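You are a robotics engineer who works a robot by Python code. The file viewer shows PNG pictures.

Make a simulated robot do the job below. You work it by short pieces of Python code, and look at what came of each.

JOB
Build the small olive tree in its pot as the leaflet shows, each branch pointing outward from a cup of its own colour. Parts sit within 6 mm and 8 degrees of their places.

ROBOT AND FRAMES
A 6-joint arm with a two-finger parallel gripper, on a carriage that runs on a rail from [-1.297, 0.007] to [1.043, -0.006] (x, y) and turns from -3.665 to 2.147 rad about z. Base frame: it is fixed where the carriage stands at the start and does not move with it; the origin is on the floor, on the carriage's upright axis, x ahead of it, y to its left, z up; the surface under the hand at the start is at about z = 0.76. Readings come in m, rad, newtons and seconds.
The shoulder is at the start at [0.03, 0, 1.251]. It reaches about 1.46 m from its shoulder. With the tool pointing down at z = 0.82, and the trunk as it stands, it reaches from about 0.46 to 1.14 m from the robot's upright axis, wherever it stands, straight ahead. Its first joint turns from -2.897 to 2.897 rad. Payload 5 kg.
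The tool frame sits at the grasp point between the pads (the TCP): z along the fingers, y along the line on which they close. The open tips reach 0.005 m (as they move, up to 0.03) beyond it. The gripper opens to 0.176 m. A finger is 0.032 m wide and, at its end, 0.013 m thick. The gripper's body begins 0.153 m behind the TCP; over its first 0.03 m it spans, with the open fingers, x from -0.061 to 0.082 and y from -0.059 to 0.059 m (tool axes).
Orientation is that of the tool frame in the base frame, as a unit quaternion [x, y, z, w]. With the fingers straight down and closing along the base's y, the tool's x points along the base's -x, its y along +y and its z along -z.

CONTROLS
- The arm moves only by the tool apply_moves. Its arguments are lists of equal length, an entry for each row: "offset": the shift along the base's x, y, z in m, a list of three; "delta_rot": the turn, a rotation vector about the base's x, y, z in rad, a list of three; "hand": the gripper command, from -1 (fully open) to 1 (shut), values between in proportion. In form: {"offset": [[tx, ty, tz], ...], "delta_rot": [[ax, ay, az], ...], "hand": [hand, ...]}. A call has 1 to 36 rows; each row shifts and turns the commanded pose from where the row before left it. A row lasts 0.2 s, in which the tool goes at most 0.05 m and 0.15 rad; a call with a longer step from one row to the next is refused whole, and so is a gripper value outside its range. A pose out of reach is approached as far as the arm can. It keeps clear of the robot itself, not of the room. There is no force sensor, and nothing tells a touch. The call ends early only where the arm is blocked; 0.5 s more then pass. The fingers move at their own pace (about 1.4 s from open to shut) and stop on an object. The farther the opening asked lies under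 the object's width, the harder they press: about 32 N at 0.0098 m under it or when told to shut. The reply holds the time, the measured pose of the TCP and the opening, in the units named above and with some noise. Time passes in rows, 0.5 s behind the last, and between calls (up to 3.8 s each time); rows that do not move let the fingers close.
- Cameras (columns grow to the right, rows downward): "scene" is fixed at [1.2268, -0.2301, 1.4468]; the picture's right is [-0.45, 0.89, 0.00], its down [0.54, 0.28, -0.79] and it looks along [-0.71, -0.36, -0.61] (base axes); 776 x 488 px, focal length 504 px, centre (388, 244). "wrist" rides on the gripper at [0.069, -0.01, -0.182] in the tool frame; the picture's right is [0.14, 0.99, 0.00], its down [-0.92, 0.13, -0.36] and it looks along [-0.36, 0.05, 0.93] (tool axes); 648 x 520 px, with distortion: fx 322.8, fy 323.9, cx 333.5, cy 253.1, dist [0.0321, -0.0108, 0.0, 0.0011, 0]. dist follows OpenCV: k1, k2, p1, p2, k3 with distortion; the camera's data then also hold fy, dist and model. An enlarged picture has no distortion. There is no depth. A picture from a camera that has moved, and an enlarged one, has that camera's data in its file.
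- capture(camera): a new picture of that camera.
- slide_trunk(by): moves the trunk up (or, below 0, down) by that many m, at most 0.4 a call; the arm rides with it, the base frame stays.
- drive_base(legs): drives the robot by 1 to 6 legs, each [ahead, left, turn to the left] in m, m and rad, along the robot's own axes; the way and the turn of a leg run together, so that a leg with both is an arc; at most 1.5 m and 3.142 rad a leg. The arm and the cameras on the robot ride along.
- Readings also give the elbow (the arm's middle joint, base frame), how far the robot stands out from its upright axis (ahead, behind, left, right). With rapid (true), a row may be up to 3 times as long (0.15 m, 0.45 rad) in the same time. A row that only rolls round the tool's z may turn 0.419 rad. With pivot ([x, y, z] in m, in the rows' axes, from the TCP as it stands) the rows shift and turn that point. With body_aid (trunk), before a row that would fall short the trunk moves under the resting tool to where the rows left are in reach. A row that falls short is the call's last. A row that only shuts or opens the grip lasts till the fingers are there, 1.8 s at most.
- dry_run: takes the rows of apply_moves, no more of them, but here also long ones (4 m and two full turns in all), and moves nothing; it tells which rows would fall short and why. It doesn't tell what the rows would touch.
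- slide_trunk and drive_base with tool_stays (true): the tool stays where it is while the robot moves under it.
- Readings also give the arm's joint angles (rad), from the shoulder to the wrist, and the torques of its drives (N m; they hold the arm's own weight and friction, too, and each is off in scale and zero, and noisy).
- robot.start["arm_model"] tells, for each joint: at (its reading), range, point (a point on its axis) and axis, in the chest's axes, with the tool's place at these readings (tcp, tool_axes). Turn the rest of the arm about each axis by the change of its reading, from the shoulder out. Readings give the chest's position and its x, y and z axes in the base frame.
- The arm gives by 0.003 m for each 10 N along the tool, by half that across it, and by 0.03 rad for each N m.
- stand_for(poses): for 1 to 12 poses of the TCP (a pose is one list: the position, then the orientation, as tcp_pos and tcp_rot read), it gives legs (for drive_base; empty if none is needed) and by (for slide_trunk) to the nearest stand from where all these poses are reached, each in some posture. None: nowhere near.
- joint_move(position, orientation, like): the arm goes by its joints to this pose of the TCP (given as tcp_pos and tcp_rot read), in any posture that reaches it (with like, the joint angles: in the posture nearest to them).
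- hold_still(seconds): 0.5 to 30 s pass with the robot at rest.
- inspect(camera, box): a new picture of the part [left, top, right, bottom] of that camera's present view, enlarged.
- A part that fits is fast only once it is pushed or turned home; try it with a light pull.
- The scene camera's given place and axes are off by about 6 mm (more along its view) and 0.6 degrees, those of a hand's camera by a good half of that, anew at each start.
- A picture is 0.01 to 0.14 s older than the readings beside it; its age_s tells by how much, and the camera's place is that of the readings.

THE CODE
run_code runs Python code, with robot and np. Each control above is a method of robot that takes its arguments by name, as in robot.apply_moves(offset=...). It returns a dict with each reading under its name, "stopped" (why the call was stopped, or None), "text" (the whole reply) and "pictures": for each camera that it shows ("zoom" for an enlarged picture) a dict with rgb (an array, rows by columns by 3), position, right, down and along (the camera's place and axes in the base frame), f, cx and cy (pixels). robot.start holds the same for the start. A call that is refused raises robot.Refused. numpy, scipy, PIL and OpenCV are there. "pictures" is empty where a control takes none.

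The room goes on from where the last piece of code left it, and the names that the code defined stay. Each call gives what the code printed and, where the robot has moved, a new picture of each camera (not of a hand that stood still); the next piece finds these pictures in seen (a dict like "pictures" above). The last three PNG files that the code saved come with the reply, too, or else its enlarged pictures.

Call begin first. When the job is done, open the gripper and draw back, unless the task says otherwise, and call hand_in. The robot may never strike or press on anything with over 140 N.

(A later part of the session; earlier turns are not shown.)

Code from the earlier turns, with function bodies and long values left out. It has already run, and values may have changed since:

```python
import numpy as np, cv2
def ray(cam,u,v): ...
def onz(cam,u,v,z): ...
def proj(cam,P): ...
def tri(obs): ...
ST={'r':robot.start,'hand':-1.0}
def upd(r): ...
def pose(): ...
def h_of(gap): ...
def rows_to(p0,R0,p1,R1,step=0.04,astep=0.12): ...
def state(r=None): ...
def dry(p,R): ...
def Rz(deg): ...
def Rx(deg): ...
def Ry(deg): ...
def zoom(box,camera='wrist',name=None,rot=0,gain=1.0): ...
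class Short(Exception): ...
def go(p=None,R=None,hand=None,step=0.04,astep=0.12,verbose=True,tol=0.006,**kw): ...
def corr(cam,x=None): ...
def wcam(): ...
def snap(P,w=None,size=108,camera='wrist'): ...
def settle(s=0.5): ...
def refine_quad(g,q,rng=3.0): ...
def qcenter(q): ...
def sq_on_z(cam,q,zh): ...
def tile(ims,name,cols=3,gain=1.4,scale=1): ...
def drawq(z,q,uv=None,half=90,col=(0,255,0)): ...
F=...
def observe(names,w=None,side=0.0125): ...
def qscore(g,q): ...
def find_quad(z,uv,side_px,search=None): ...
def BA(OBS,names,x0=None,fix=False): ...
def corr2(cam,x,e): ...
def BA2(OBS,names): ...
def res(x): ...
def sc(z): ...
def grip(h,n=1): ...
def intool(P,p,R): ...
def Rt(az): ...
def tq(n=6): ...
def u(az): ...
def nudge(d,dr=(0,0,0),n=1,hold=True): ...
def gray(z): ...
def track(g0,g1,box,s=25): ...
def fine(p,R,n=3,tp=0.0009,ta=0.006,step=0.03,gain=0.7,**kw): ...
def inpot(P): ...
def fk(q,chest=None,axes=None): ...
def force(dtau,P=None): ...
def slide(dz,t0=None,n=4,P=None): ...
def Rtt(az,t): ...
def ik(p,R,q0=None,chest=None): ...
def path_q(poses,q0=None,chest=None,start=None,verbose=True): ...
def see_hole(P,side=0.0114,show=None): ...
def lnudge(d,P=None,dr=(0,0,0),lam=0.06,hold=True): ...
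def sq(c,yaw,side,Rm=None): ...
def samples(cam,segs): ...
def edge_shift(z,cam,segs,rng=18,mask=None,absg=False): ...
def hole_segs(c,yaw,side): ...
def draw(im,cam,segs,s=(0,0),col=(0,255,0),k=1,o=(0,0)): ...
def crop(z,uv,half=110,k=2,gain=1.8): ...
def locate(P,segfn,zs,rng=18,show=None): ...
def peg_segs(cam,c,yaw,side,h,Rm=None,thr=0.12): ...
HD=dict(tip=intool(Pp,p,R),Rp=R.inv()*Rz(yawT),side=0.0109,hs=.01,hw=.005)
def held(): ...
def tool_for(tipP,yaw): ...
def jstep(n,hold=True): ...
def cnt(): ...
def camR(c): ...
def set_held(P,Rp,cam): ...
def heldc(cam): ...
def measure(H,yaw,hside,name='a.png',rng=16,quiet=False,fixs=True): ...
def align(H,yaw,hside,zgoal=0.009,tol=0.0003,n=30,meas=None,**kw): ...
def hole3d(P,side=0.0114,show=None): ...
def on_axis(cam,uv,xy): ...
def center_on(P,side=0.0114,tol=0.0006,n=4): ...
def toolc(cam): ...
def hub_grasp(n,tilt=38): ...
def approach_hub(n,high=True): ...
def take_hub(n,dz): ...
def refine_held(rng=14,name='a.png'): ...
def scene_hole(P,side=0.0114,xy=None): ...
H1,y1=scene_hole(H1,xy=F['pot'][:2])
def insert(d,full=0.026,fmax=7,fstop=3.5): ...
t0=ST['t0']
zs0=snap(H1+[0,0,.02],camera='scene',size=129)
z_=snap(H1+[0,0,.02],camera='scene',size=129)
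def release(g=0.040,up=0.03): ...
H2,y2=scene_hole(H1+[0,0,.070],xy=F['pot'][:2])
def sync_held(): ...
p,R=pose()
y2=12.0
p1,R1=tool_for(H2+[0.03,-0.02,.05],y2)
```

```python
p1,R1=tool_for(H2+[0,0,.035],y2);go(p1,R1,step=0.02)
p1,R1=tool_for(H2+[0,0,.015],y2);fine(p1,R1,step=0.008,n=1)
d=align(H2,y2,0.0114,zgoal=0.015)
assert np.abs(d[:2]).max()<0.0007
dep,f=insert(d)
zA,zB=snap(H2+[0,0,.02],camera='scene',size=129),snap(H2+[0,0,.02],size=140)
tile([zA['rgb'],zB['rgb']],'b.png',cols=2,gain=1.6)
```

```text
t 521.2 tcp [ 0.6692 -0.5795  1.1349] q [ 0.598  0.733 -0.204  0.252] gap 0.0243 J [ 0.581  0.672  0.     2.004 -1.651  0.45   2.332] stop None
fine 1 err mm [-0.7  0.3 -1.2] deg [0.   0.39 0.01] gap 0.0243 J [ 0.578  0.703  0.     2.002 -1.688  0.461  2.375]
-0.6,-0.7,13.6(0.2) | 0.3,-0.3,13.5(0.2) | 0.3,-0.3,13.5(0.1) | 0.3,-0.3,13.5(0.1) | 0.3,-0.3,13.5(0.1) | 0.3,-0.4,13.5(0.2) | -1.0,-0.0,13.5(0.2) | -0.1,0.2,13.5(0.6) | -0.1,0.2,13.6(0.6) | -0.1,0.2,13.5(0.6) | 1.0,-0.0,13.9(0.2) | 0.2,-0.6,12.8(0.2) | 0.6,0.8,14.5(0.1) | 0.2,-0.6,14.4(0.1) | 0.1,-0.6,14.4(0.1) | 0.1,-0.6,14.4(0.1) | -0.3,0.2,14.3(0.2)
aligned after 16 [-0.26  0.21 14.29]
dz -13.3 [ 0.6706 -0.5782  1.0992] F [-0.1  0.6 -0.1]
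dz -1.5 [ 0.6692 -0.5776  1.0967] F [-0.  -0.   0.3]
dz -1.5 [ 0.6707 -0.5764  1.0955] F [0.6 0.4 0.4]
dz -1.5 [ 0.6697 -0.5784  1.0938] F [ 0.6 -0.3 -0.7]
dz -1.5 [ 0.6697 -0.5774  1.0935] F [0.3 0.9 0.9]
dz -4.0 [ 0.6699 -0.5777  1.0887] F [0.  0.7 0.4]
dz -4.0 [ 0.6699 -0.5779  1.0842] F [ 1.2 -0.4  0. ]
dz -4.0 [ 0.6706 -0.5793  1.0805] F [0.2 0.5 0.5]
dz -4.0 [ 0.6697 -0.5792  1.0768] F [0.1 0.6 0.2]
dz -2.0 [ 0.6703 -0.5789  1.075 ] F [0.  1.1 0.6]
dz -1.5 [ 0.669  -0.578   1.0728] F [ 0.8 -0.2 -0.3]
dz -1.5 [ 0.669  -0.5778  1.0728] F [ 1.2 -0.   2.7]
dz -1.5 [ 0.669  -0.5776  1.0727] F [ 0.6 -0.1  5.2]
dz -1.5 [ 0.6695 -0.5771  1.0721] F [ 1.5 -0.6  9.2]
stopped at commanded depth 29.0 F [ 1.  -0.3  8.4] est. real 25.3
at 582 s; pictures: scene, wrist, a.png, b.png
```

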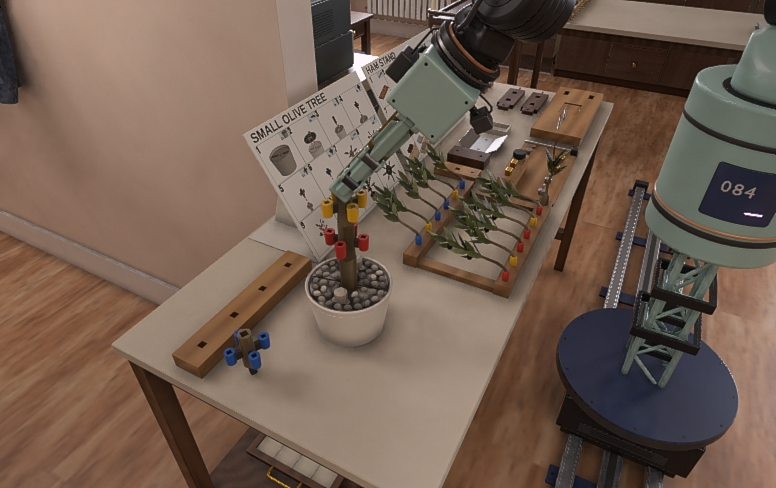

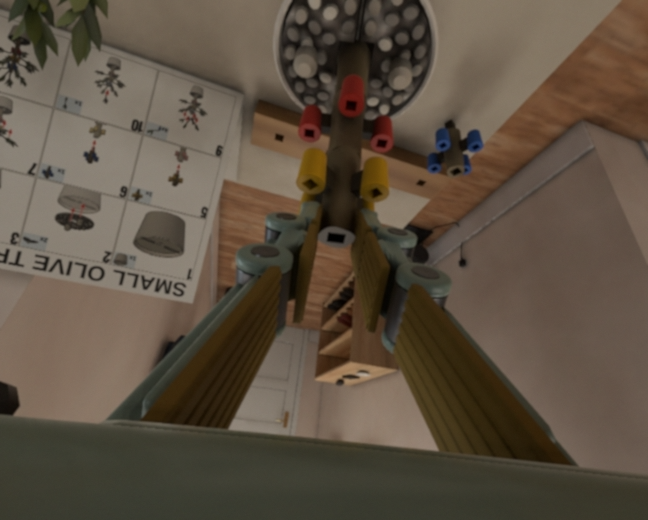

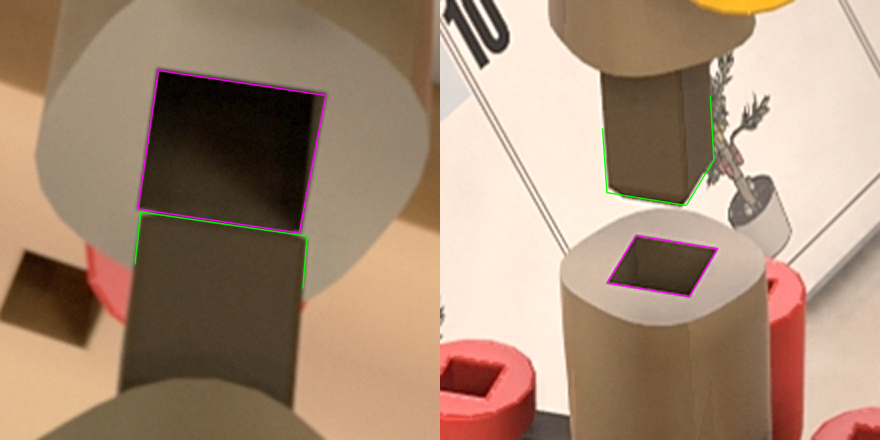

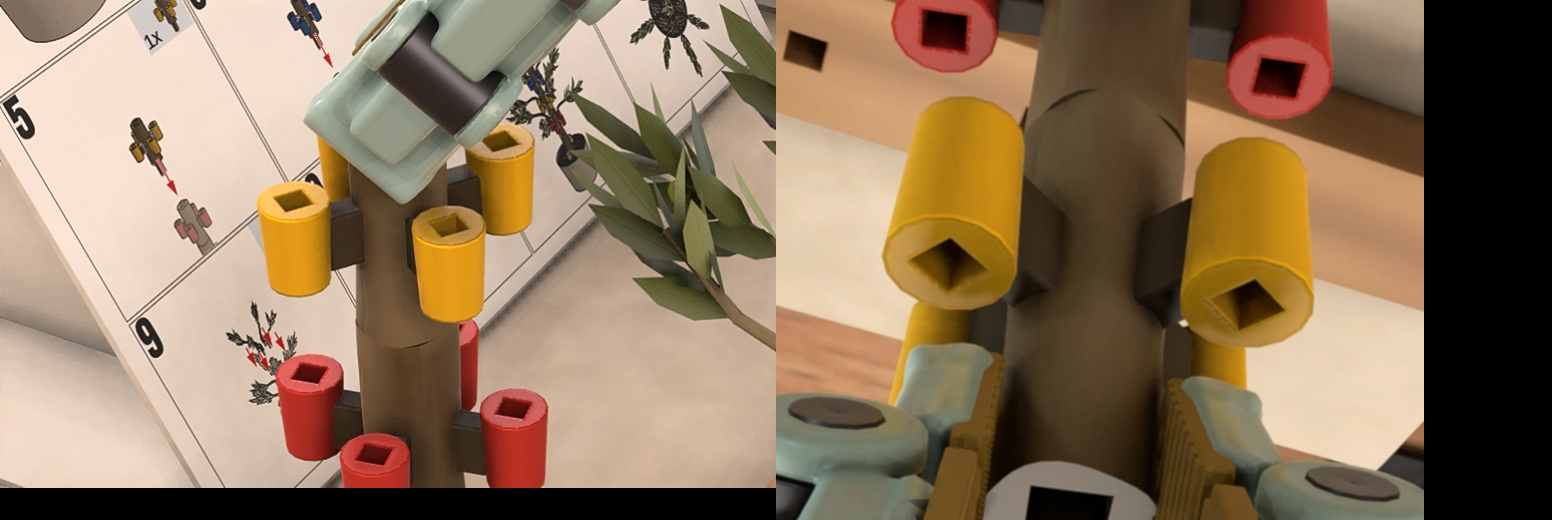

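```python
slide(0.002);release()
p,R=pose();go(p+[0.0,0,.04],R)
H3,y3=scene_hole(H2+[0,0,.070],xy=F['pot'][:2]);print(see_hole(H3))
go([0.78,-0.60,1.15],R,step=0.03)
upd(robot.drive_base(legs=[[0.1,0,0]]));settle()
PG,RG=hub_grasp('blue');o=path_q([(np.r_[PG[:2],1.15],RG),(PG,RG)]);assert all(x[3] for x in o)
PG,RG=approach_hub('blue')
```

```text
t 586.5 tcp [ 0.6691 -0.5774  1.1411] q [ 0.599  0.732 -0.208  0.249] gap 0.0402 J [ 0.578  0.648  0.     1.995 -1.559  0.457  2.232] stop None
scene hole [ 0.6719 -0.5915  1.0605] yaw 11.94 side 11.44
(array([ 0.671 , -0.5901,  1.0605]), np.float64(11.766891073462743), np.float64(0.011390022137855085))
t 587.8 tcp [ 0.781  -0.6016  1.1489] q [ 0.598  0.733 -0.209  0.248] gap 0.0402 J [ 0.525  0.742  0.     1.724 -1.199  0.524  1.876] stop None
q [ 0.55  0.9   0.    1.35 -0.81  1.01  1.98] min|J6| 0.59 maxstep 0.08 ok
q [ 0.55  1.21  0.    1.32 -0.98  0.83  2.26] min|J6| 0.83 maxstep 0.04 ok
t 592.0 tcp [ 0.8513 -0.6679  1.1496] q [ 0.806  0.495 -0.278  0.168] gap 0.0499 J [ 0.55   0.897  0.     1.356 -0.812  1.011  1.983] stop None
fine 0 err mm [-0.2  0.6  0.6] deg [-0.11 -0.01 -0.1 ] gap 0.0499 J [ 0.548  1.159  0.     1.344 -0.962  0.85   2.234]
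(array([ 0.8477, -0.677 ,  0.8568]), np.float64(-26.771344662525262), np.float64(0.011478313211167534)) [ 0.8468 -0.6778  0.8568]
fine 2 err mm [ 0.8  0.4 -0. ] deg [-0.23  0.05  0.5 ] gap 0.0499 J [ 0.548  1.194  0.     1.337 -0.986  0.831  2.258]
in tool [ 4.6  1.3 27.3] yaw -26.8
in tool [ 6.2 -0.3 24. ] yaw -26.8
z to go 0.013098049499051467 from camera -0.011481306527570869
at 599 s; pictures: scene, wrist, a.png
```

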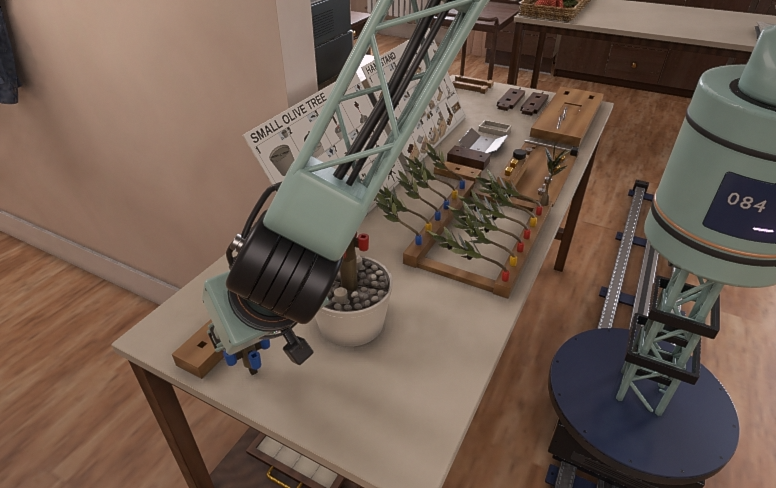

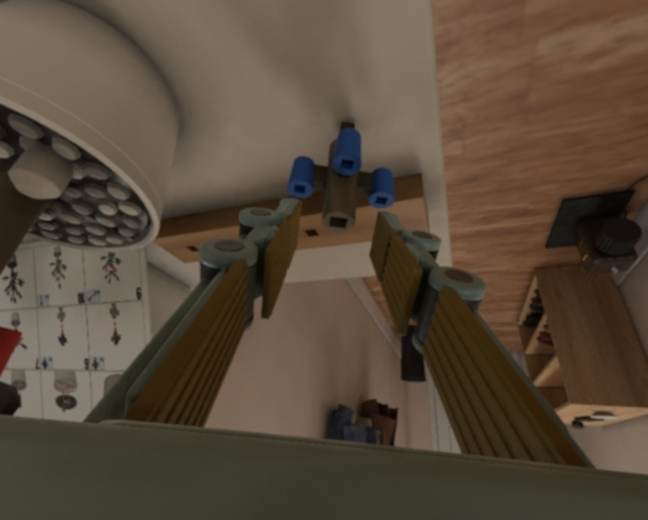

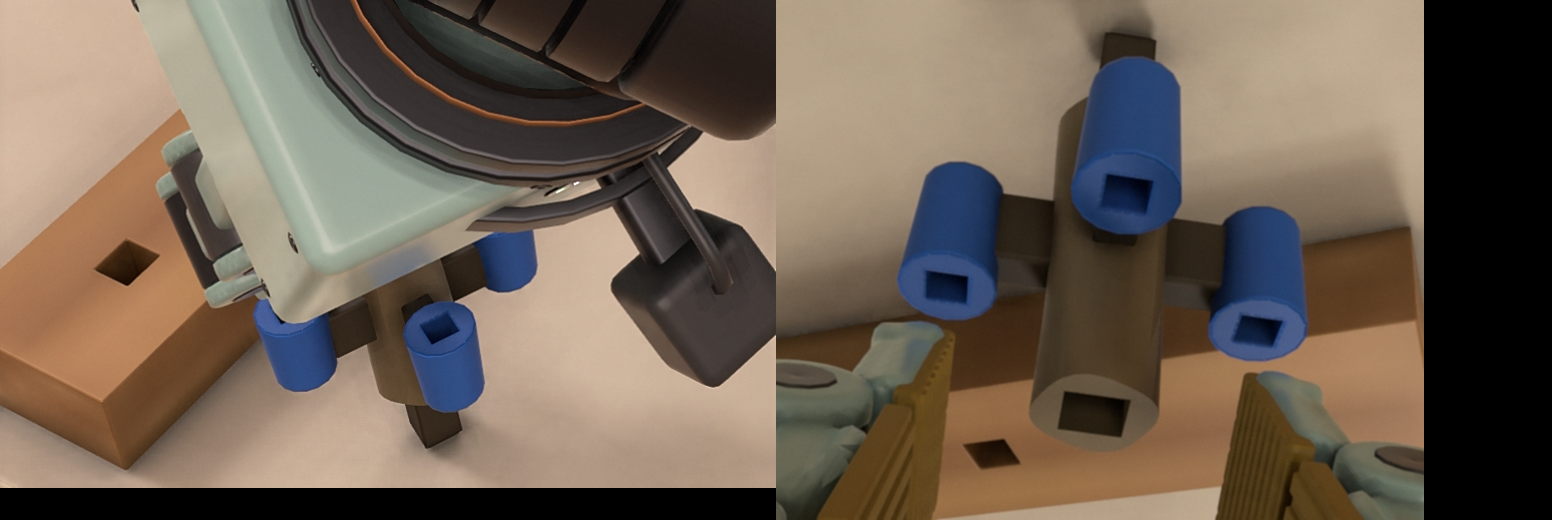

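```python
take_hub('blue',0.0118);sync_held()
p,R=pose();go([p[0],p[1],1.23],R,step=0.03)
upd(robot.drive_base(legs=[[-0.08,0,0]]));settle()
y3=11.85
p1,R1=tool_for(H3+[0.03,-0.02,.05],y3);path_q([(p1,R1)]);go(p1,R1,step=0.025,astep=0.08);settle()
refine_held()
```

```text
t 602.8 tcp [ 0.8536 -0.6653  0.8691] q [ 0.803  0.498 -0.278  0.173] gap 0.0225 J [ 0.546  1.194  0.     1.333 -0.983  0.833  2.257] stop None
after grip (array([ 0.8474, -0.6757,  0.8568]), np.float64(-24.987406514571823), np.float64(0.011260461158690085)) [-0.0018 -0.0009  0.0163]
t 605.8 tcp [ 0.8514 -0.667   1.0296] q [ 0.805  0.498 -0.273  0.171] gap 0.0225 J [ 0.55   1.021  0.     1.384 -0.89   0.899  2.121] stop None
t 608.1 tcp [ 0.854  -0.6665  1.2299] q [ 0.806  0.496 -0.273  0.171] gap 0.0225 J [ 0.552  0.833  0.     1.318 -0.766  1.072  1.895] stop None
q [ 0.59  0.58  0.    1.91 -1.28  0.48  1.93] min|J6| 0.48 maxstep 0.11 ok
t 612.1 tcp [ 0.702  -0.6002  1.2204] q [ 0.604  0.726 -0.21   0.253] gap 0.0225 J [ 0.592  0.579  0.     1.915 -1.293  0.48   1.936] stop None
peg moved by [ 1.39 -1.73  0.87] err [0.0002845770749854826, 0.00028457707498560393] [np.float64(0.5), np.float64(0.41)] axis [0.0017 0.0004 1.    ]
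at 613 s; pictures: scene, wrist, a.png
```

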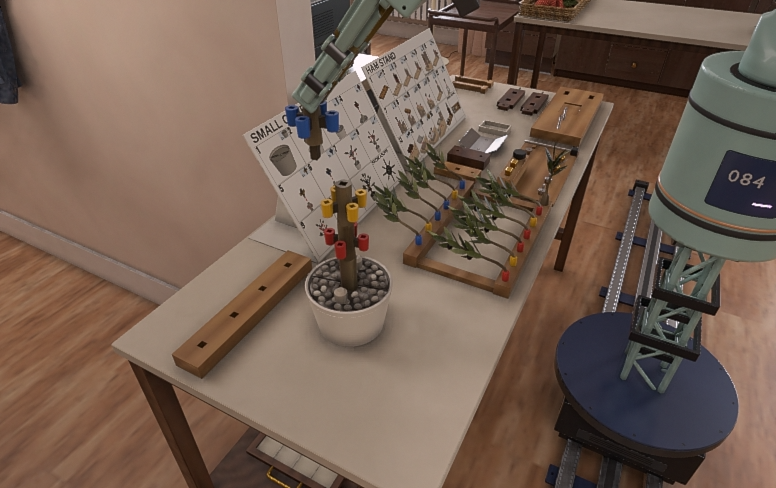

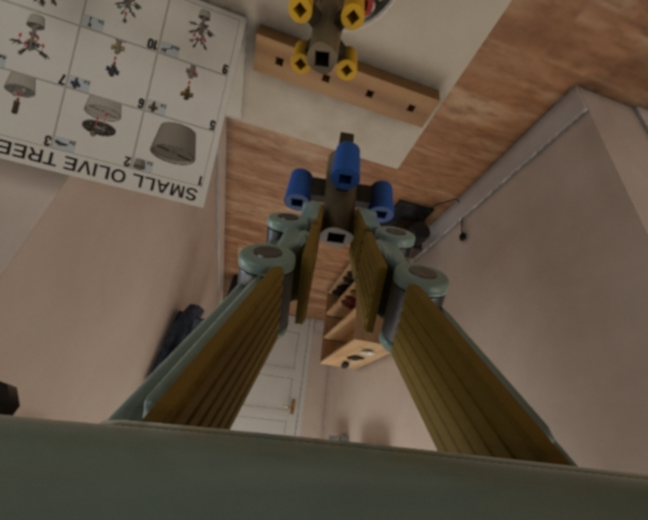

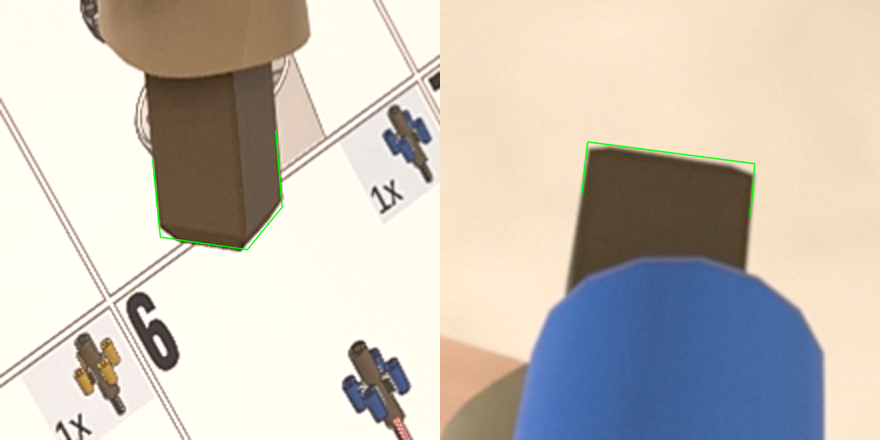

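```python
cw=corr(wcam());top=cw['position']+camR(cw).apply(HD['topc']);ims=[]
print(see_hole(top,show=ims))
for az in(0,90,180):
    P=top-[0,0,.0235]+0.029*u(y3+az);m=see_hole(P,0.0085,show=ims)
    if m: print(az,m,np.degrees(np.arctan2(*(m[0]-top)[1::-1])),np.linalg.norm((m[0]-top)[:2]))
tile(ims,'a.png',cols=4,gain=2,scale=1.5);print(heldc(cw)[1].as_euler('xyz',degrees=True))
```

```text
(array([ 0.7034, -0.6119,  1.2076]), np.float64(9.754606990754462), np.float64(0.011345481415263668))
90 (array([ 0.6983, -0.5831,  1.1841]), np.float64(12.024185678285116), np.float64(0.007146758720442924)) 99.7816602199062 0.029216562823502674
180 (array([ 0.6752, -0.6165,  1.1841]), np.float64(10.608691919691736), np.float64(0.0076044821028751555)) -170.5606236577626 0.028406459397797044
[-0.      0.1019 11.6473]
at 613 s; pictures: a.png
```

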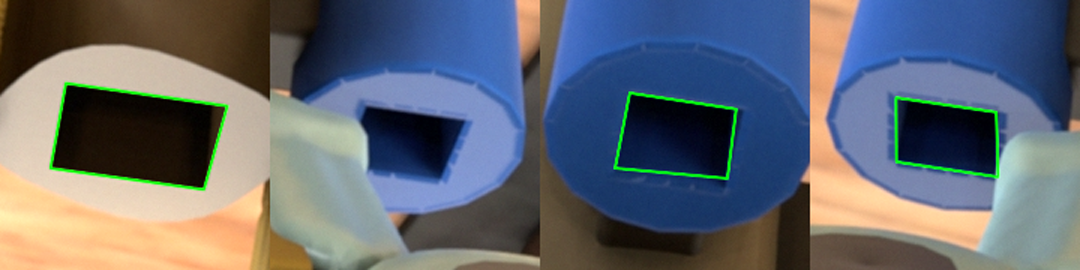

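```python
tipP,Rp=heldc(cw);set_held(tipP,Rz(-1.95)*Rp,cw);refine_held(rng=6,name=None or 'c.png')
p1,R1=tool_for(H3+[0,0,.035],y3);go(p1,R1,step=0.02)
p1,R1=tool_for(H3+[0,0,.015],y3);fine(p1,R1,step=0.008,n=1)
d=align(H3,y3,0.0114,zgoal=0.015,tol=0.00035)
assert np.abs(d[:2]).max()<0.0007
dep,f=insert(d)
zA,zB=snap(H3+[0,0,.02],camera='scene',size=129),snap(H3+[0,0,.02],size=140)
tile([zA['rgb'],zB['rgb']],'b.png',cols=2,gain=1.6)
```

```text
peg moved by [-0.08 -0.41  0.18] err [0.00016007425028330302, 0.0001600742502834323] [np.float64(0.49), np.float64(0.54)] axis [0.0018 0.0003 1.    ]
t 614.3 tcp [ 0.6708 -0.5781  1.203 ] q [ 0.595  0.735 -0.207  0.251] gap 0.0225 J [ 0.597  0.56   0.     2.014 -1.449  0.447  2.082] stop None
fine 1 err mm [ 0.6  1.2 -0.2] deg [-0.2  -0.07  0.19] gap 0.0225 J [ 0.599  0.581  0.     2.037 -1.569  0.44   2.203]
-0.0,0.2,15.1(0.3)
aligned after 0 [-0.03  0.19 15.12]
dz -14.1 [ 0.6681 -0.5777  1.1676] F [0.2 0.3 0.1]
dz -1.5 [ 0.6696 -0.5776  1.1666] F [ 0.7 -0.4 -0.1]
dz -1.5 [ 0.6676 -0.5776  1.1654] F [ 1.2 -0.8  0.4]
dz -1.5 [ 0.6688 -0.5774  1.1645] F [0.7 0.1 1.1]
dz -1.5 [ 0.668  -0.5782  1.1616] F [ 0.7 -0.6 -0.4]
dz -4.0 [ 0.6681 -0.5782  1.1572] F [ 0.7 -0.7 -0.6]
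dz -4.0 [ 0.6686 -0.5785  1.1547] F [ 0.6 -0.5  0.1]
dz -4.0 [ 0.6684 -0.5782  1.1509] F [-0.5  0.8  0.5]
dz -4.0 [ 0.6693 -0.5785  1.1457] F [ 0.6 -1.5 -1.2]
dz -2.0 [ 0.6688 -0.5778  1.1434] F [ 1.  -0.5 -0.2]
dz -1.5 [ 0.6682 -0.578   1.1421] F [ 0.9 -0.5  0. ]
dz -1.5 [ 0.6681 -0.5779  1.1417] F [ 1.4 -1.6  1.7]
dz -1.5 [ 0.6676 -0.5771  1.1425] F [ 0.7 -0.5  6.9]
dz -1.5 [ 0.6676 -0.5767  1.1424] F [ 1.4 -1.1  8.8]
stopped at commanded depth 29.0 F [ 1.7 -0.9  9.2] est. real 25.0
at 661 s; pictures: scene, wrist, c.png, a.png, b.png
```

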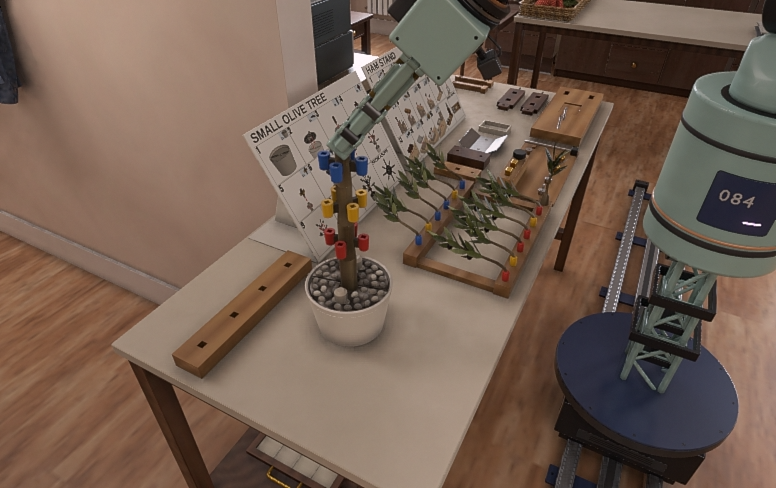

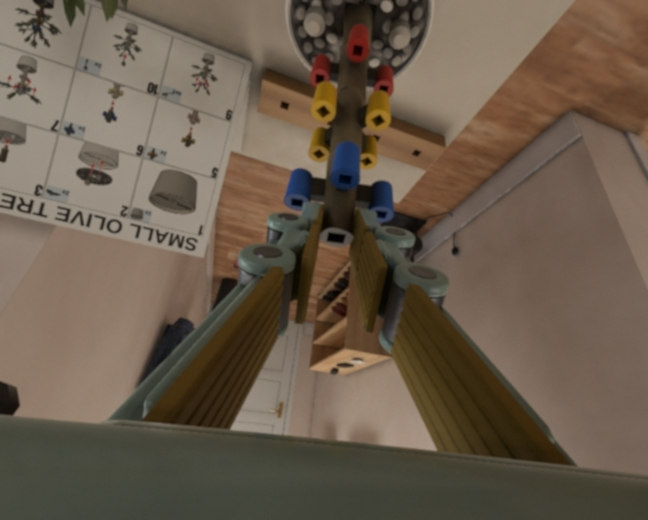

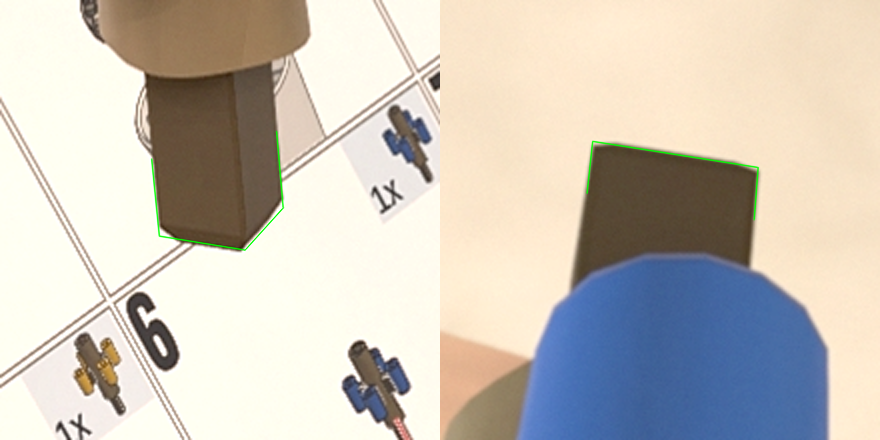

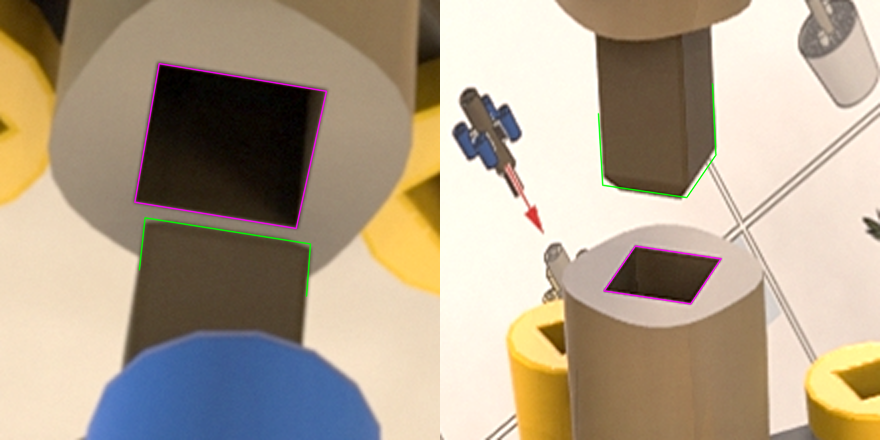

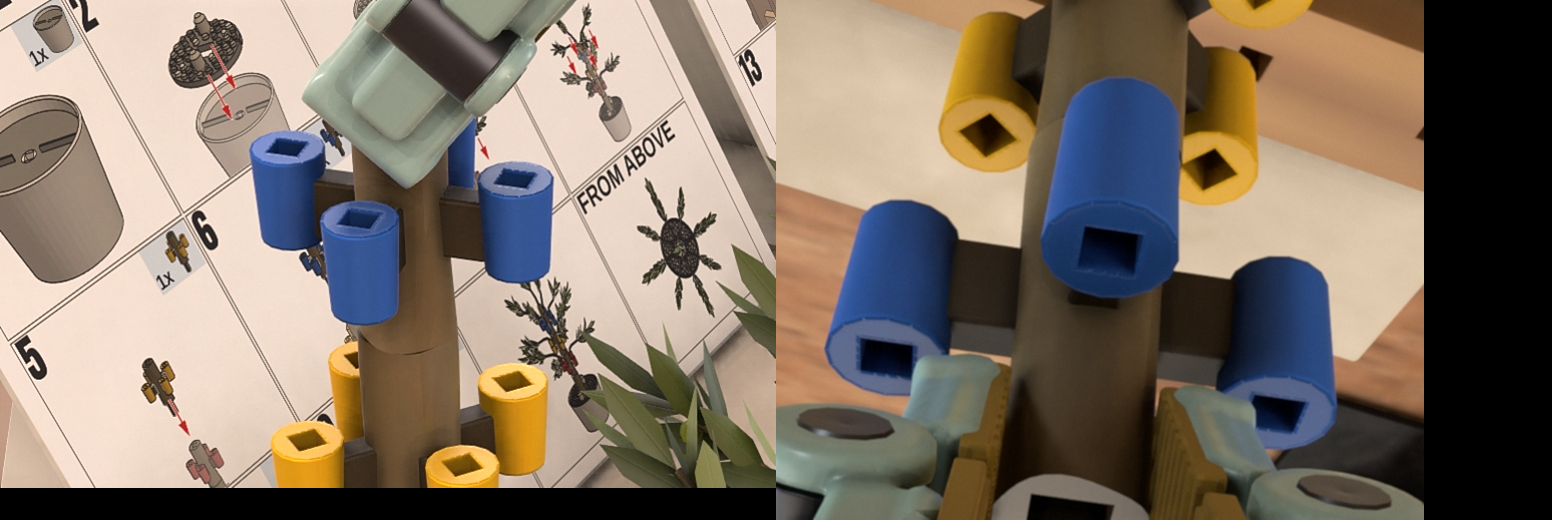

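```python
slide(0.002);release()
p,R=pose();go(p+[0.0,0,.04],R);settle()
H4,y4=scene_hole(H3+[0,0,.070],xy=F['pot'][:2]);print(see_hole(H4))
ims=[]
for zt,azs in((H2[2],(0,90,180,270)),(H3[2],(45,135,225,315)),(H4[2],(0,90,180,270))):
    for az in azs:
        P=np.r_[F['pot'][:2],zt-.0235]+0.029*u(11.85+az)
        z=snap(P,camera='scene',size=129);c=sc(z);uv=proj(c,P)[0]
        q=find_quad(z,uv,0.85*.008*z['f']/((P-c['position'])@c['along']),search=8)
        ims.append(drawq(z,q,uv,half=50))
        if q is not None:
            Q=on_axis(c,qcenter(q),P[:2]);print(az,(Q-P).round(4),sq_on_z(c,q,Q[2])[1:])
tile(ims,'a.png',cols=4,scale=2.5)
go([0.50,-0.52,1.25],Rtt(90,10),step=0.03)
upd(robot.drive_base(legs=[[-0.3,0,0]]));settle()
go([0.28,-0.47,1.05],Rtt(90,0),step=0.03,hand=-1);settle();state()
```

```text
t 665.6 tcp [ 0.6686 -0.5783  1.21  ] q [ 0.59   0.737 -0.205  0.257] gap 0.04 J [ 0.599  0.529  0.     2.018 -1.422  0.443  2.042] stop None
scene hole [ 0.6717 -0.5912  1.1303] yaw 12.39 side 11.47
(array([ 0.6706, -0.5896,  1.1303]), np.float64(12.212760925082517), np.float64(0.011371395005186852))
0 [ 0.     -0.     -0.0007] (np.float64(12.380294511042253), np.float64(0.007521400646461503))
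90 [ 0.0001 -0.0001 -0.0005] (np.float64(12.302927036658081), np.float64(0.0075990806835005))
270 [ 0.0001 -0.0001 -0.0007] (np.float64(11.988312137173786), np.float64(0.007638286482560411))
45 [ 0.0001 -0.0002 -0.0005] (np.float64(-32.60441510729827), np.float64(0.00766618799685718))
135 [ 0.0002 -0.0004 -0.0005] (np.float64(-32.44730756453406), np.float64(0.007688623835787283))
315 [ 0.0002 -0.0003 -0.0008] (np.float64(-30.943947727273933), np.float64(0.007585084769880546))
0 [-0.0001  0.0002 -0.0007] (np.float64(11.717202243009817), np.float64(0.007419421806943838))
90 [ 0.     -0.     -0.0002] (np.float64(12.317761983567317), np.float64(0.007770443671988434))
270 [ 0.0001 -0.0001 -0.0006] (np.float64(12.596158088267615), np.float64(0.007744196628509478))
t 668.0 tcp [ 0.5004 -0.5185  1.2504] q [ 0.705  0.704 -0.062  0.063] gap 0.04 J [ 0.822  0.363  0.     2.021 -0.201  0.635  0.906] stop None
t 673.0 tcp [ 0.2803 -0.4689  1.0493] q [ 0.707  0.707 -0.001  0.001] gap 0.1759 J [ 0.75   0.667  0.     2.002 -0.002  0.471  0.827] stop None
t 673.5 tcp [ 0.2803 -0.4686  1.0496] q [0.707 0.707 0.001 0.001] gap 0.1759 J [0.752 0.667 0.    2.004 0.003 0.469 0.824] stop None
at 674 s; pictures: scene, wrist, a.png
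```

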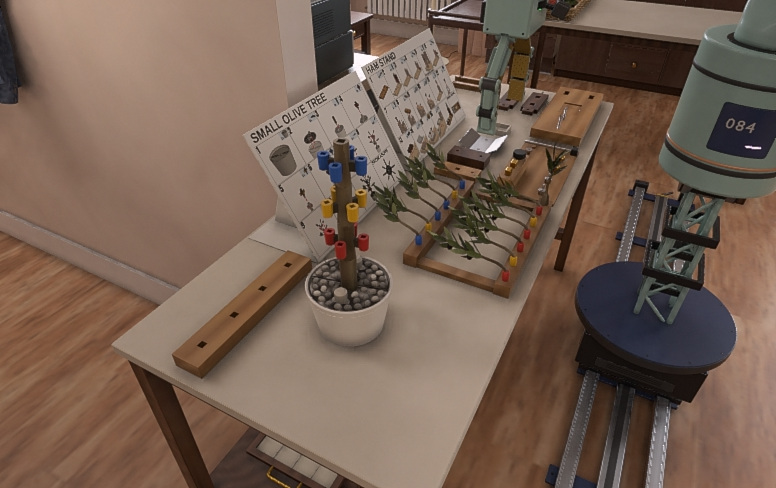

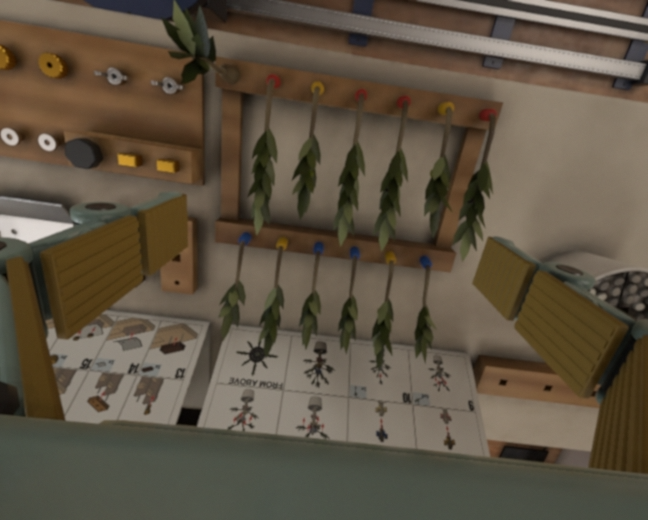

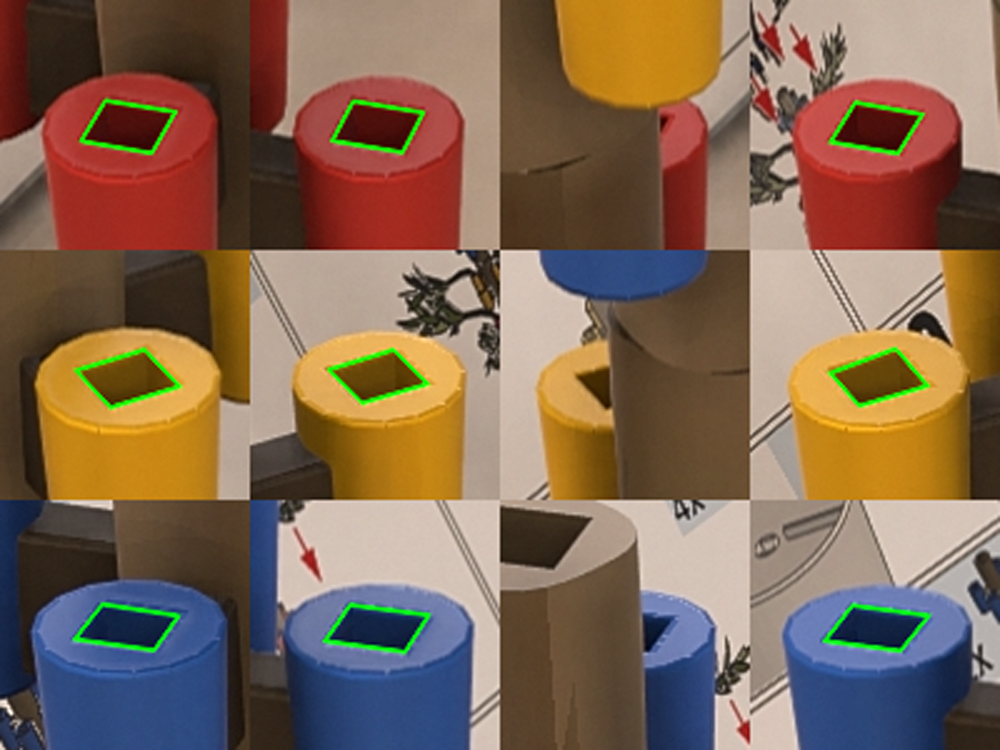

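```python
W1=wcam()
za=zoom([380,80,520,192]);zb=zoom([340,235,460,331]);zc=zoom([160,0,330,136])
sa=zoom([425,205,554,286],camera='scene');sb=zoom([355,170,484,251],camera='scene');sc3=zoom([480,140,609,221],camera='scene')
tile([za['rgb'],zb['rgb'],zc['rgb']],'a.png',cols=3,gain=1.6)
tile([sa['rgb'],sb['rgb'],sc3['rgb']],'b.png',cols=2,gain=1.6)
```

```text
at 674 s; pictures: a.png, b.png
```

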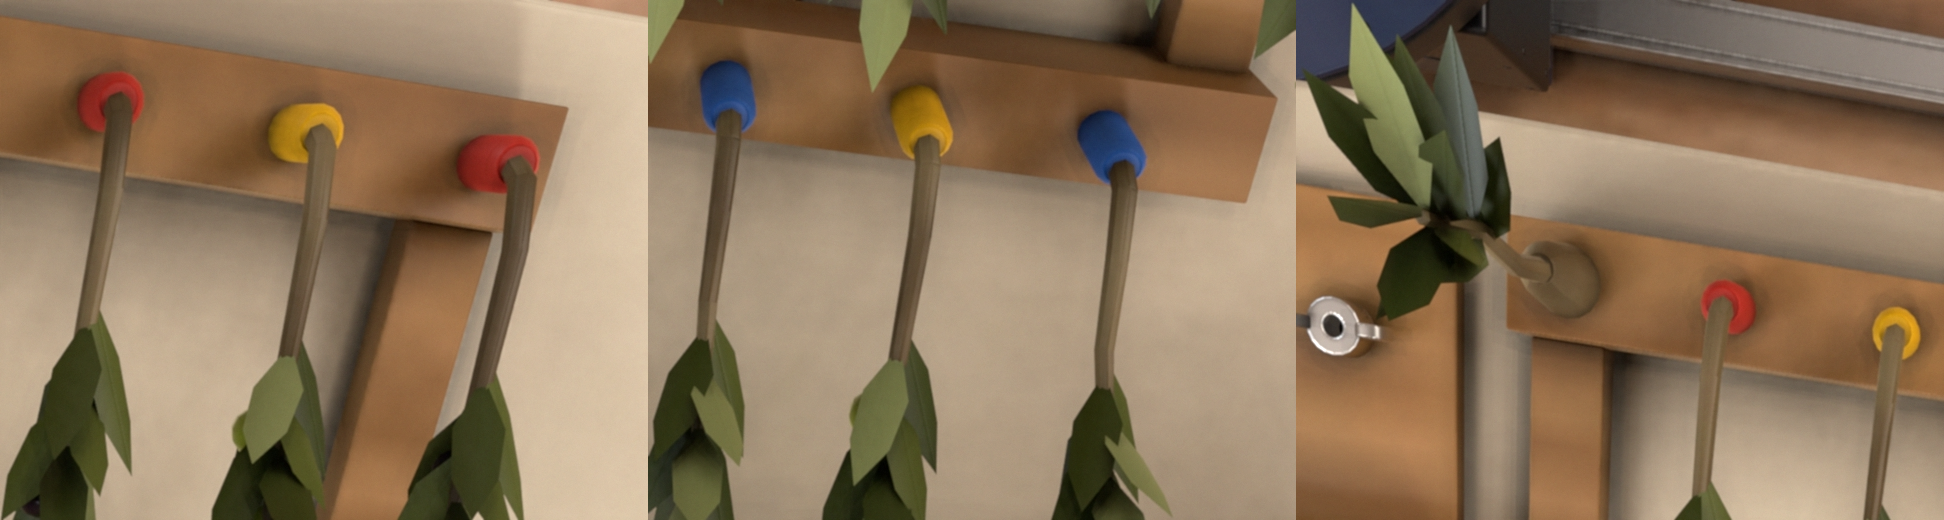

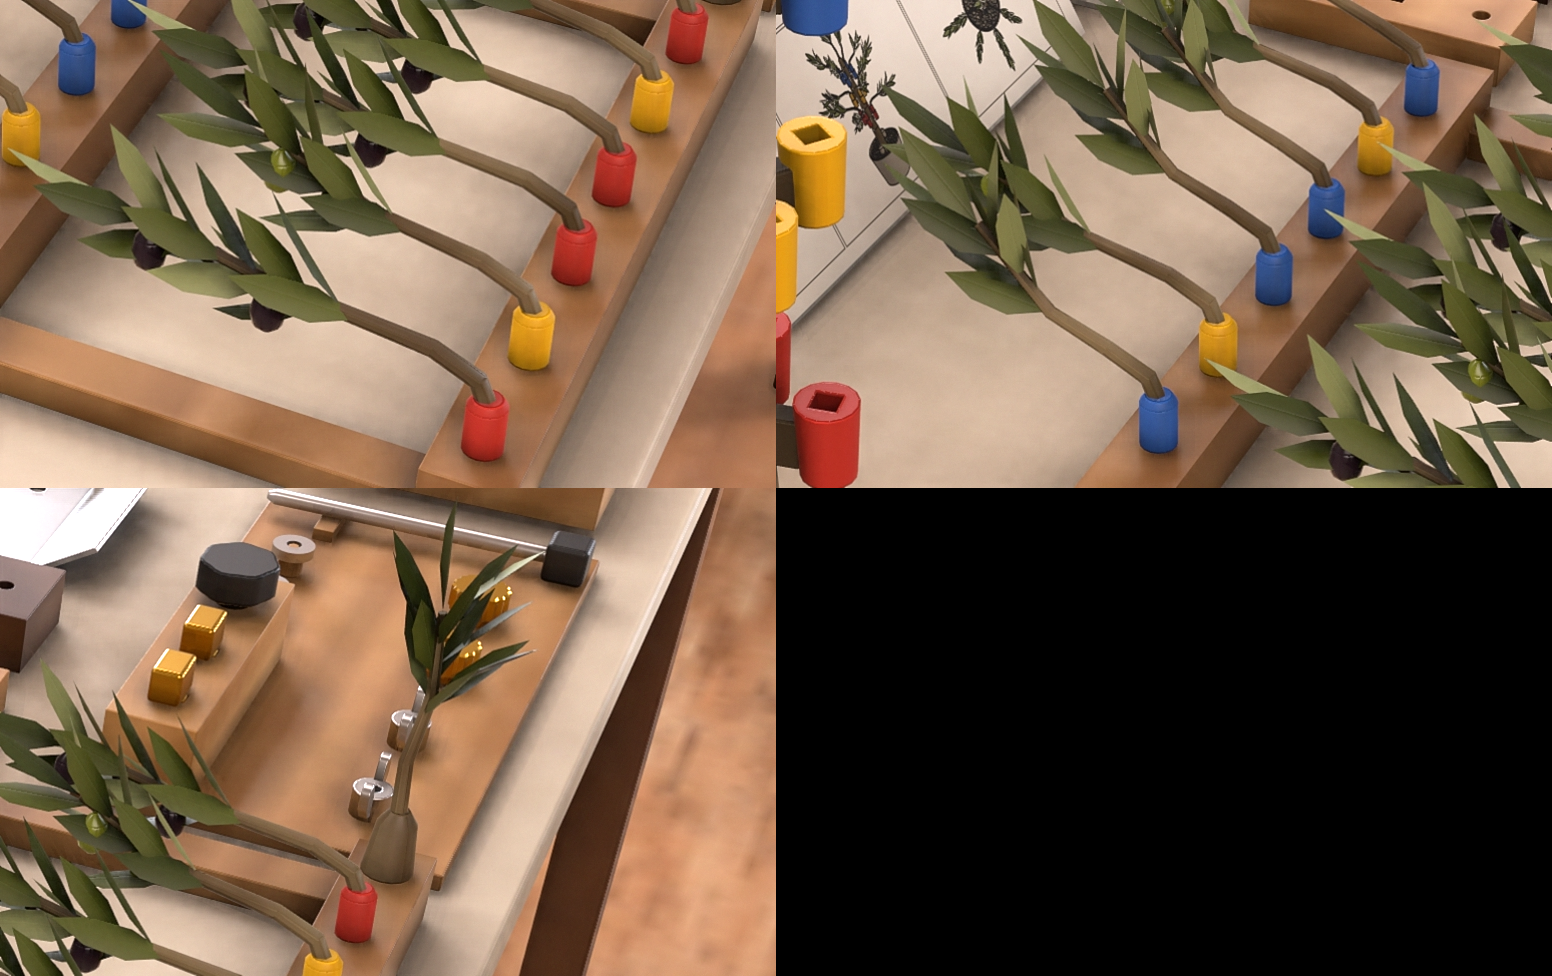

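```python
cA,cB,cC=corr(za),corr(zb),corr(zc);sA,sB,sC=sc(sa),sc(sb),sc(sc3)
print('rack corner',tri([(cA,568,107),(sA,523,497)]))
# collar mid points (silhouette centres)
CO={'r1':[(cA,498,163),(sA,486,426)],'y1':[(cA,306,132),(sA,531,336)],'r2':[(cA,111,102),(sA,575,252)],
    'b1':[(cB,1111-648,146),(sB,1158-776,420)],'y3':[(cB,921-648,121),(sB,1218-776,344)],'b2':[(cB,728-648,97),(sB,1274-776,274)],
    'r4':[(cC,1728-1296,307),(sC,357,912-488)],'top':[(cC,1560-1296,277),(sC,389,848-488)]}
BR={}
for k,o in CO.items(): BR[k],e=tri(o);print(k,BR[k],round(e[0]*1000,2))
def onx(cam,u_,v_,x):
    o,dd=ray(cam,u_,v_);return o+dd*(x-o[0])/dd[0]
def prof(cam,k,pts,off=(0,0)):
    print(k,[tuple(((onx(cam,a-off[0],b-off[1],BR[k][0])-BR[k])[1:]*[-1000,1000]).round(0).tolist()) for a,b in pts])
prof(sA,'r1',[(484,450),(487,401),(480,380),(436,349),(345,314),(265,273),(135,225),(12,152),(112,126),(193,166),(275,197),(215,310),(267,332),(80,240)])
prof(sA,'y1',[(530,360),(533,311),(526,290),(485,262),(400,222),(330,180),(200,50),(340,132),(255,220)])
prof(sB,'b1',[(1158,444),(1158,396),(1150,378),(1110,353),(1045,305),(1000,240),(888,90),(964,78),(945,272),(1032,180),(900,195)],(776,0))
prof(sC,'top',[(387,868),(398,818),(405,760),(430,700),(442,610),(452,505),(393,530),(540,552),(536,650)],(0,488))
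print('collar dia',np.linalg.norm(onz(cA,78,102,.80)-onz(cA,143,102,.80)),'stem',np.linalg.norm(onz(cA,103,150,.82)-onz(cA,130,152,.82)))
print('dir',[np.degrees(np.arctan2(*(onz(c,*b,z2)-onz(c,*a,z1))[1::-1])) for c,a,b,z1,z2 in[(cA,(119,98),(88,325),.818,.832),(cB,(729-648,114),(706-648,335),.818,.846)]])
print('rack edge',onz(cA,0,18,.791),onz(cA,568,107,.791))
```

```text
rack corner (array([ 0.4734, -0.3502,  0.7923]), [0.0020935569860071074, 0.002093556986007004])
r1 [ 0.4555 -0.3679  0.8012] 0.83
y1 [ 0.4037 -0.3678  0.8013] 0.53
r2 [ 0.3517 -0.3675  0.8017] 0.75
b1 [ 0.4283 -0.5676  0.801 ] 0.26
y3 [ 0.3764 -0.5672  0.8016] 0.16
b2 [ 0.3247 -0.567   0.8017] 0.32
r4 [ 0.1956 -0.3669  0.8018] 0.6
top [ 0.1449 -0.3663  0.8025] 0.02
r1 [(-2.0, -10.0), (0.0, 10.0), (4.0, 18.0), (19.0, 25.0), (51.0, 28.0), (79.0, 34.0), (125.0, 38.0), (171.0, 52.0), (136.0, 74.0), (107.0, 68.0), (79.0, 65.0), (94.0, 13.0), (76.0, 10.0), (144.0, 25.0)]
y1 [(-2.0, -10.0), (0.0, 11.0), (4.0, 18.0), (19.0, 25.0), (50.0, 31.0), (75.0, 39.0), (126.0, 76.0), (74.0, 60.0), (99.0, 14.0)]
b1 [(-1.0, -11.0), (0.0, 10.0), (4.0, 17.0), (19.0, 23.0), (45.0, 35.0), (64.0, 57.0), (108.0, 106.0), (78.0, 119.0), (85.0, 36.0), (51.0, 85.0), (104.0, 64.0)]
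top [(-1.0, -9.0), (-1.0, 14.0), (1.0, 40.0), (-3.0, 68.0), (0.0, 106.0), (5.0, 148.0), (24.0, 133.0), (-29.0, 137.0), (-36.0, 98.0)]
collar dia 0.01683913139484297 stem 0.006795990129034435
dir [np.float64(-89.22852211368132), np.float64(-89.90393976507352)]
rack edge [ 0.3212 -0.3519  0.791 ] [ 0.4743 -0.3521  0.791 ]
at 674 s; pictures: none, as the robot has not moved
```

```python
for k,x in dict(r1=.4555,y1=.4036,r2=.3517,r3=.2997,y2=.2477,r4=.1957).items(): BR[k]=np.array([x,-.3679+(.4555-x)*.004,.801])
for k,x in dict(b1=.4283,y3=.3764,b2=.3245,b3=.2725,y4=.2205,b4=.1685).items(): BR[k]=np.array([x,-.5676+(.4283-x)*.004,.801])
def br_grasp(C,az,tilt=10,U=(0.007,0.014)):
    R=Rtt(az+180,-tilt);Uw=np.array(C)+U[0]*u(az)+[0,0,U[1]]
    return Uw-R.apply([0.016,0,0.027]),R
print(ST['r']['chest position'])
upd(robot.slide_trunk(by=1.21-ST['r']['chest position'][2],tool_stays=True));settle();state()
PG,RG=br_grasp(BR['r1'],270)
path_q([(PG+[0,0,.15],RG),(PG,RG)])
AX0=F['pot'][:2];ZC=dict(r=H2[2]-.024,y=H3[2]-.024,b=H4[2]-.024)
for bx in(0.0,0.2,0.4):
    ch=np.array([bx,0,1.21]);print('base',bx)
    for col,azs in(('r',(11.85,101.85,191.85,281.85)),('y',(56.85,146.85,236.85,326.85)),('b',(11.85,101.85,191.85,281.85))):
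        s=''
        for az in azs:
            p,R=br_grasp(np.r_[AX0,ZC[col]+.04]+.029*u(az),az)
            q0=np.array([0.8,.7,0,2,0,.5,((0.77+np.radians(90-az-180))+np.pi)%(2*np.pi)-np.pi]);q,e=ik(p,R,q0,ch);s+=' %d:'%az+str(q[[0,4,5,6]].round(2))
        print(col,s)
```

```text
[-0.2568, 0.0007, 1.2976]
t 675.7 tcp [ 0.2796 -0.4681  1.049 ] q [0.707 0.707 0.001 0.001] gap 0.1759 J [0.752 0.559 0.    1.967 0.002 0.614 0.824] stop None
q [0.59 0.77 0.   1.68 0.2  0.8  0.84] min|J6| 0.64 maxstep 0.05 ok
q [0.59 0.95 0.   1.69 0.25 0.62 0.77] min|J6| 0.62 maxstep 0.03 ok
base 0.0
r  11:[ 0.65 -0.15  1.11 -0.78] 101:[ 0.66 -0.2   0.6  -2.28] 191:[0.86 0.24 0.7  1.9 ] 281:[0.82 0.1  1.19 0.51]
y  56:[ 0.62 -0.21  0.96 -1.48] 146:[0.77 0.06 0.64 2.91] 236:[0.88 0.19 1.07 1.18] 326:[ 0.73 -0.03  1.35 -0.14]
b  11:[ 0.65 -0.14  1.32 -0.81] 101:[ 0.66 -0.15  0.83 -2.34] 191:[0.86 0.19 0.92 1.96] 281:[0.82 0.09 1.4  0.53]
base 0.2
r  11:[ 0.8  -0.2   0.85 -0.87] 101:[ 0.86 -0.22  0.39 -2.43] 191:[1.08 0.31 0.59 1.6 ] 281:[0.99 0.08 0.98 0.33]
y  56:[ 0.78 -0.26  0.73 -1.58] 146:[1.   0.14 0.51 2.61] 236:[1.07 0.19 0.94 0.96] 326:[ 0.89 -0.06  1.1  -0.27]
b  11:[ 0.8  -0.17  1.07 -0.92] 101:[ 0.86 -0.14  0.66 -2.53] 191:[1.08 0.23 0.83 1.71] 281:[0.99 0.07 1.2  0.35]
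base 0.4
r  11:[ 1.02 -0.27  0.65 -1.  ] 101:[ 1.15 -0.16  0.24 -2.77] 191:[1.37 0.34 0.55 1.28] 281:[1.22 0.04 0.86 0.13]
y  56:[ 1.03 -0.3   0.56 -1.76] 146:[1.31 0.26 0.46 2.19] 236:[1.32 0.17 0.88 0.72] 326:[ 1.1  -0.11  0.94 -0.45]
b  11:[ 1.02 -0.21  0.91 -1.09] 101:[ 1.15 -0.07  0.55 -2.86] 191:[1.37 0.24 0.81 1.41] 281:[1.22 0.03 1.1  0.14]
at 676 s; pictures: scene, wrist
```

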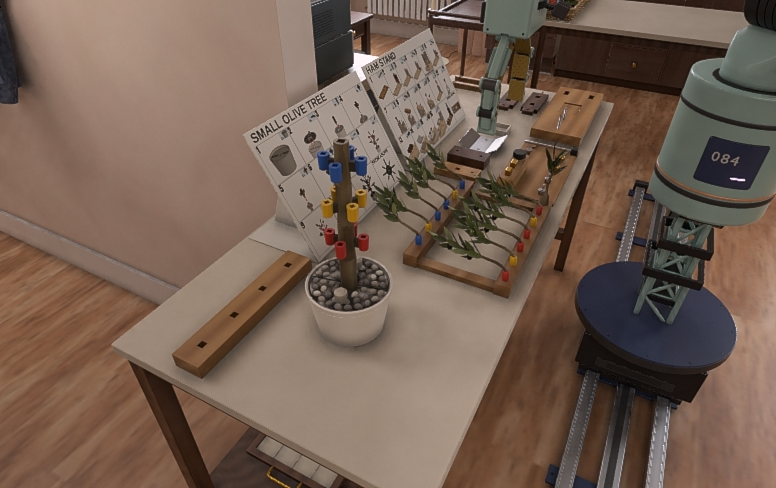

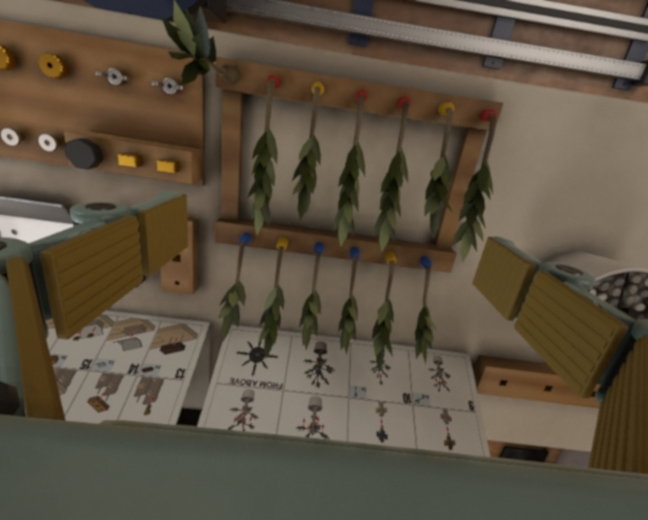

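```python
grip(h_of(0.024));settle()
go(PG+[0,0,.15],RG,step=0.03)
fine(PG+[0,0,.04],RG,n=1,step=0.02)
C=BR['r1']
zA,zB=snap(C+[0,-.03,.03],camera='scene',size=129),snap(C+[0,-.015,0],size=108)
tile([zA['rgb'],zB['rgb']],'a.png',cols=2,gain=1.6)
```

```text
t 680.0 tcp [ 0.4559 -0.3975  0.9875] q [ 0.704  0.705  0.058 -0.064] gap 0.0245 J [0.59  0.773 0.    1.665 0.192 0.813 0.843] stop None
fine 1 err mm [1.1 1.8 0.3] deg [ 0.06 -0.34  0.21] gap 0.0245 J [0.592 0.895 0.    1.695 0.244 0.661 0.778]
at 683 s; pictures: scene, wrist, a.png
```

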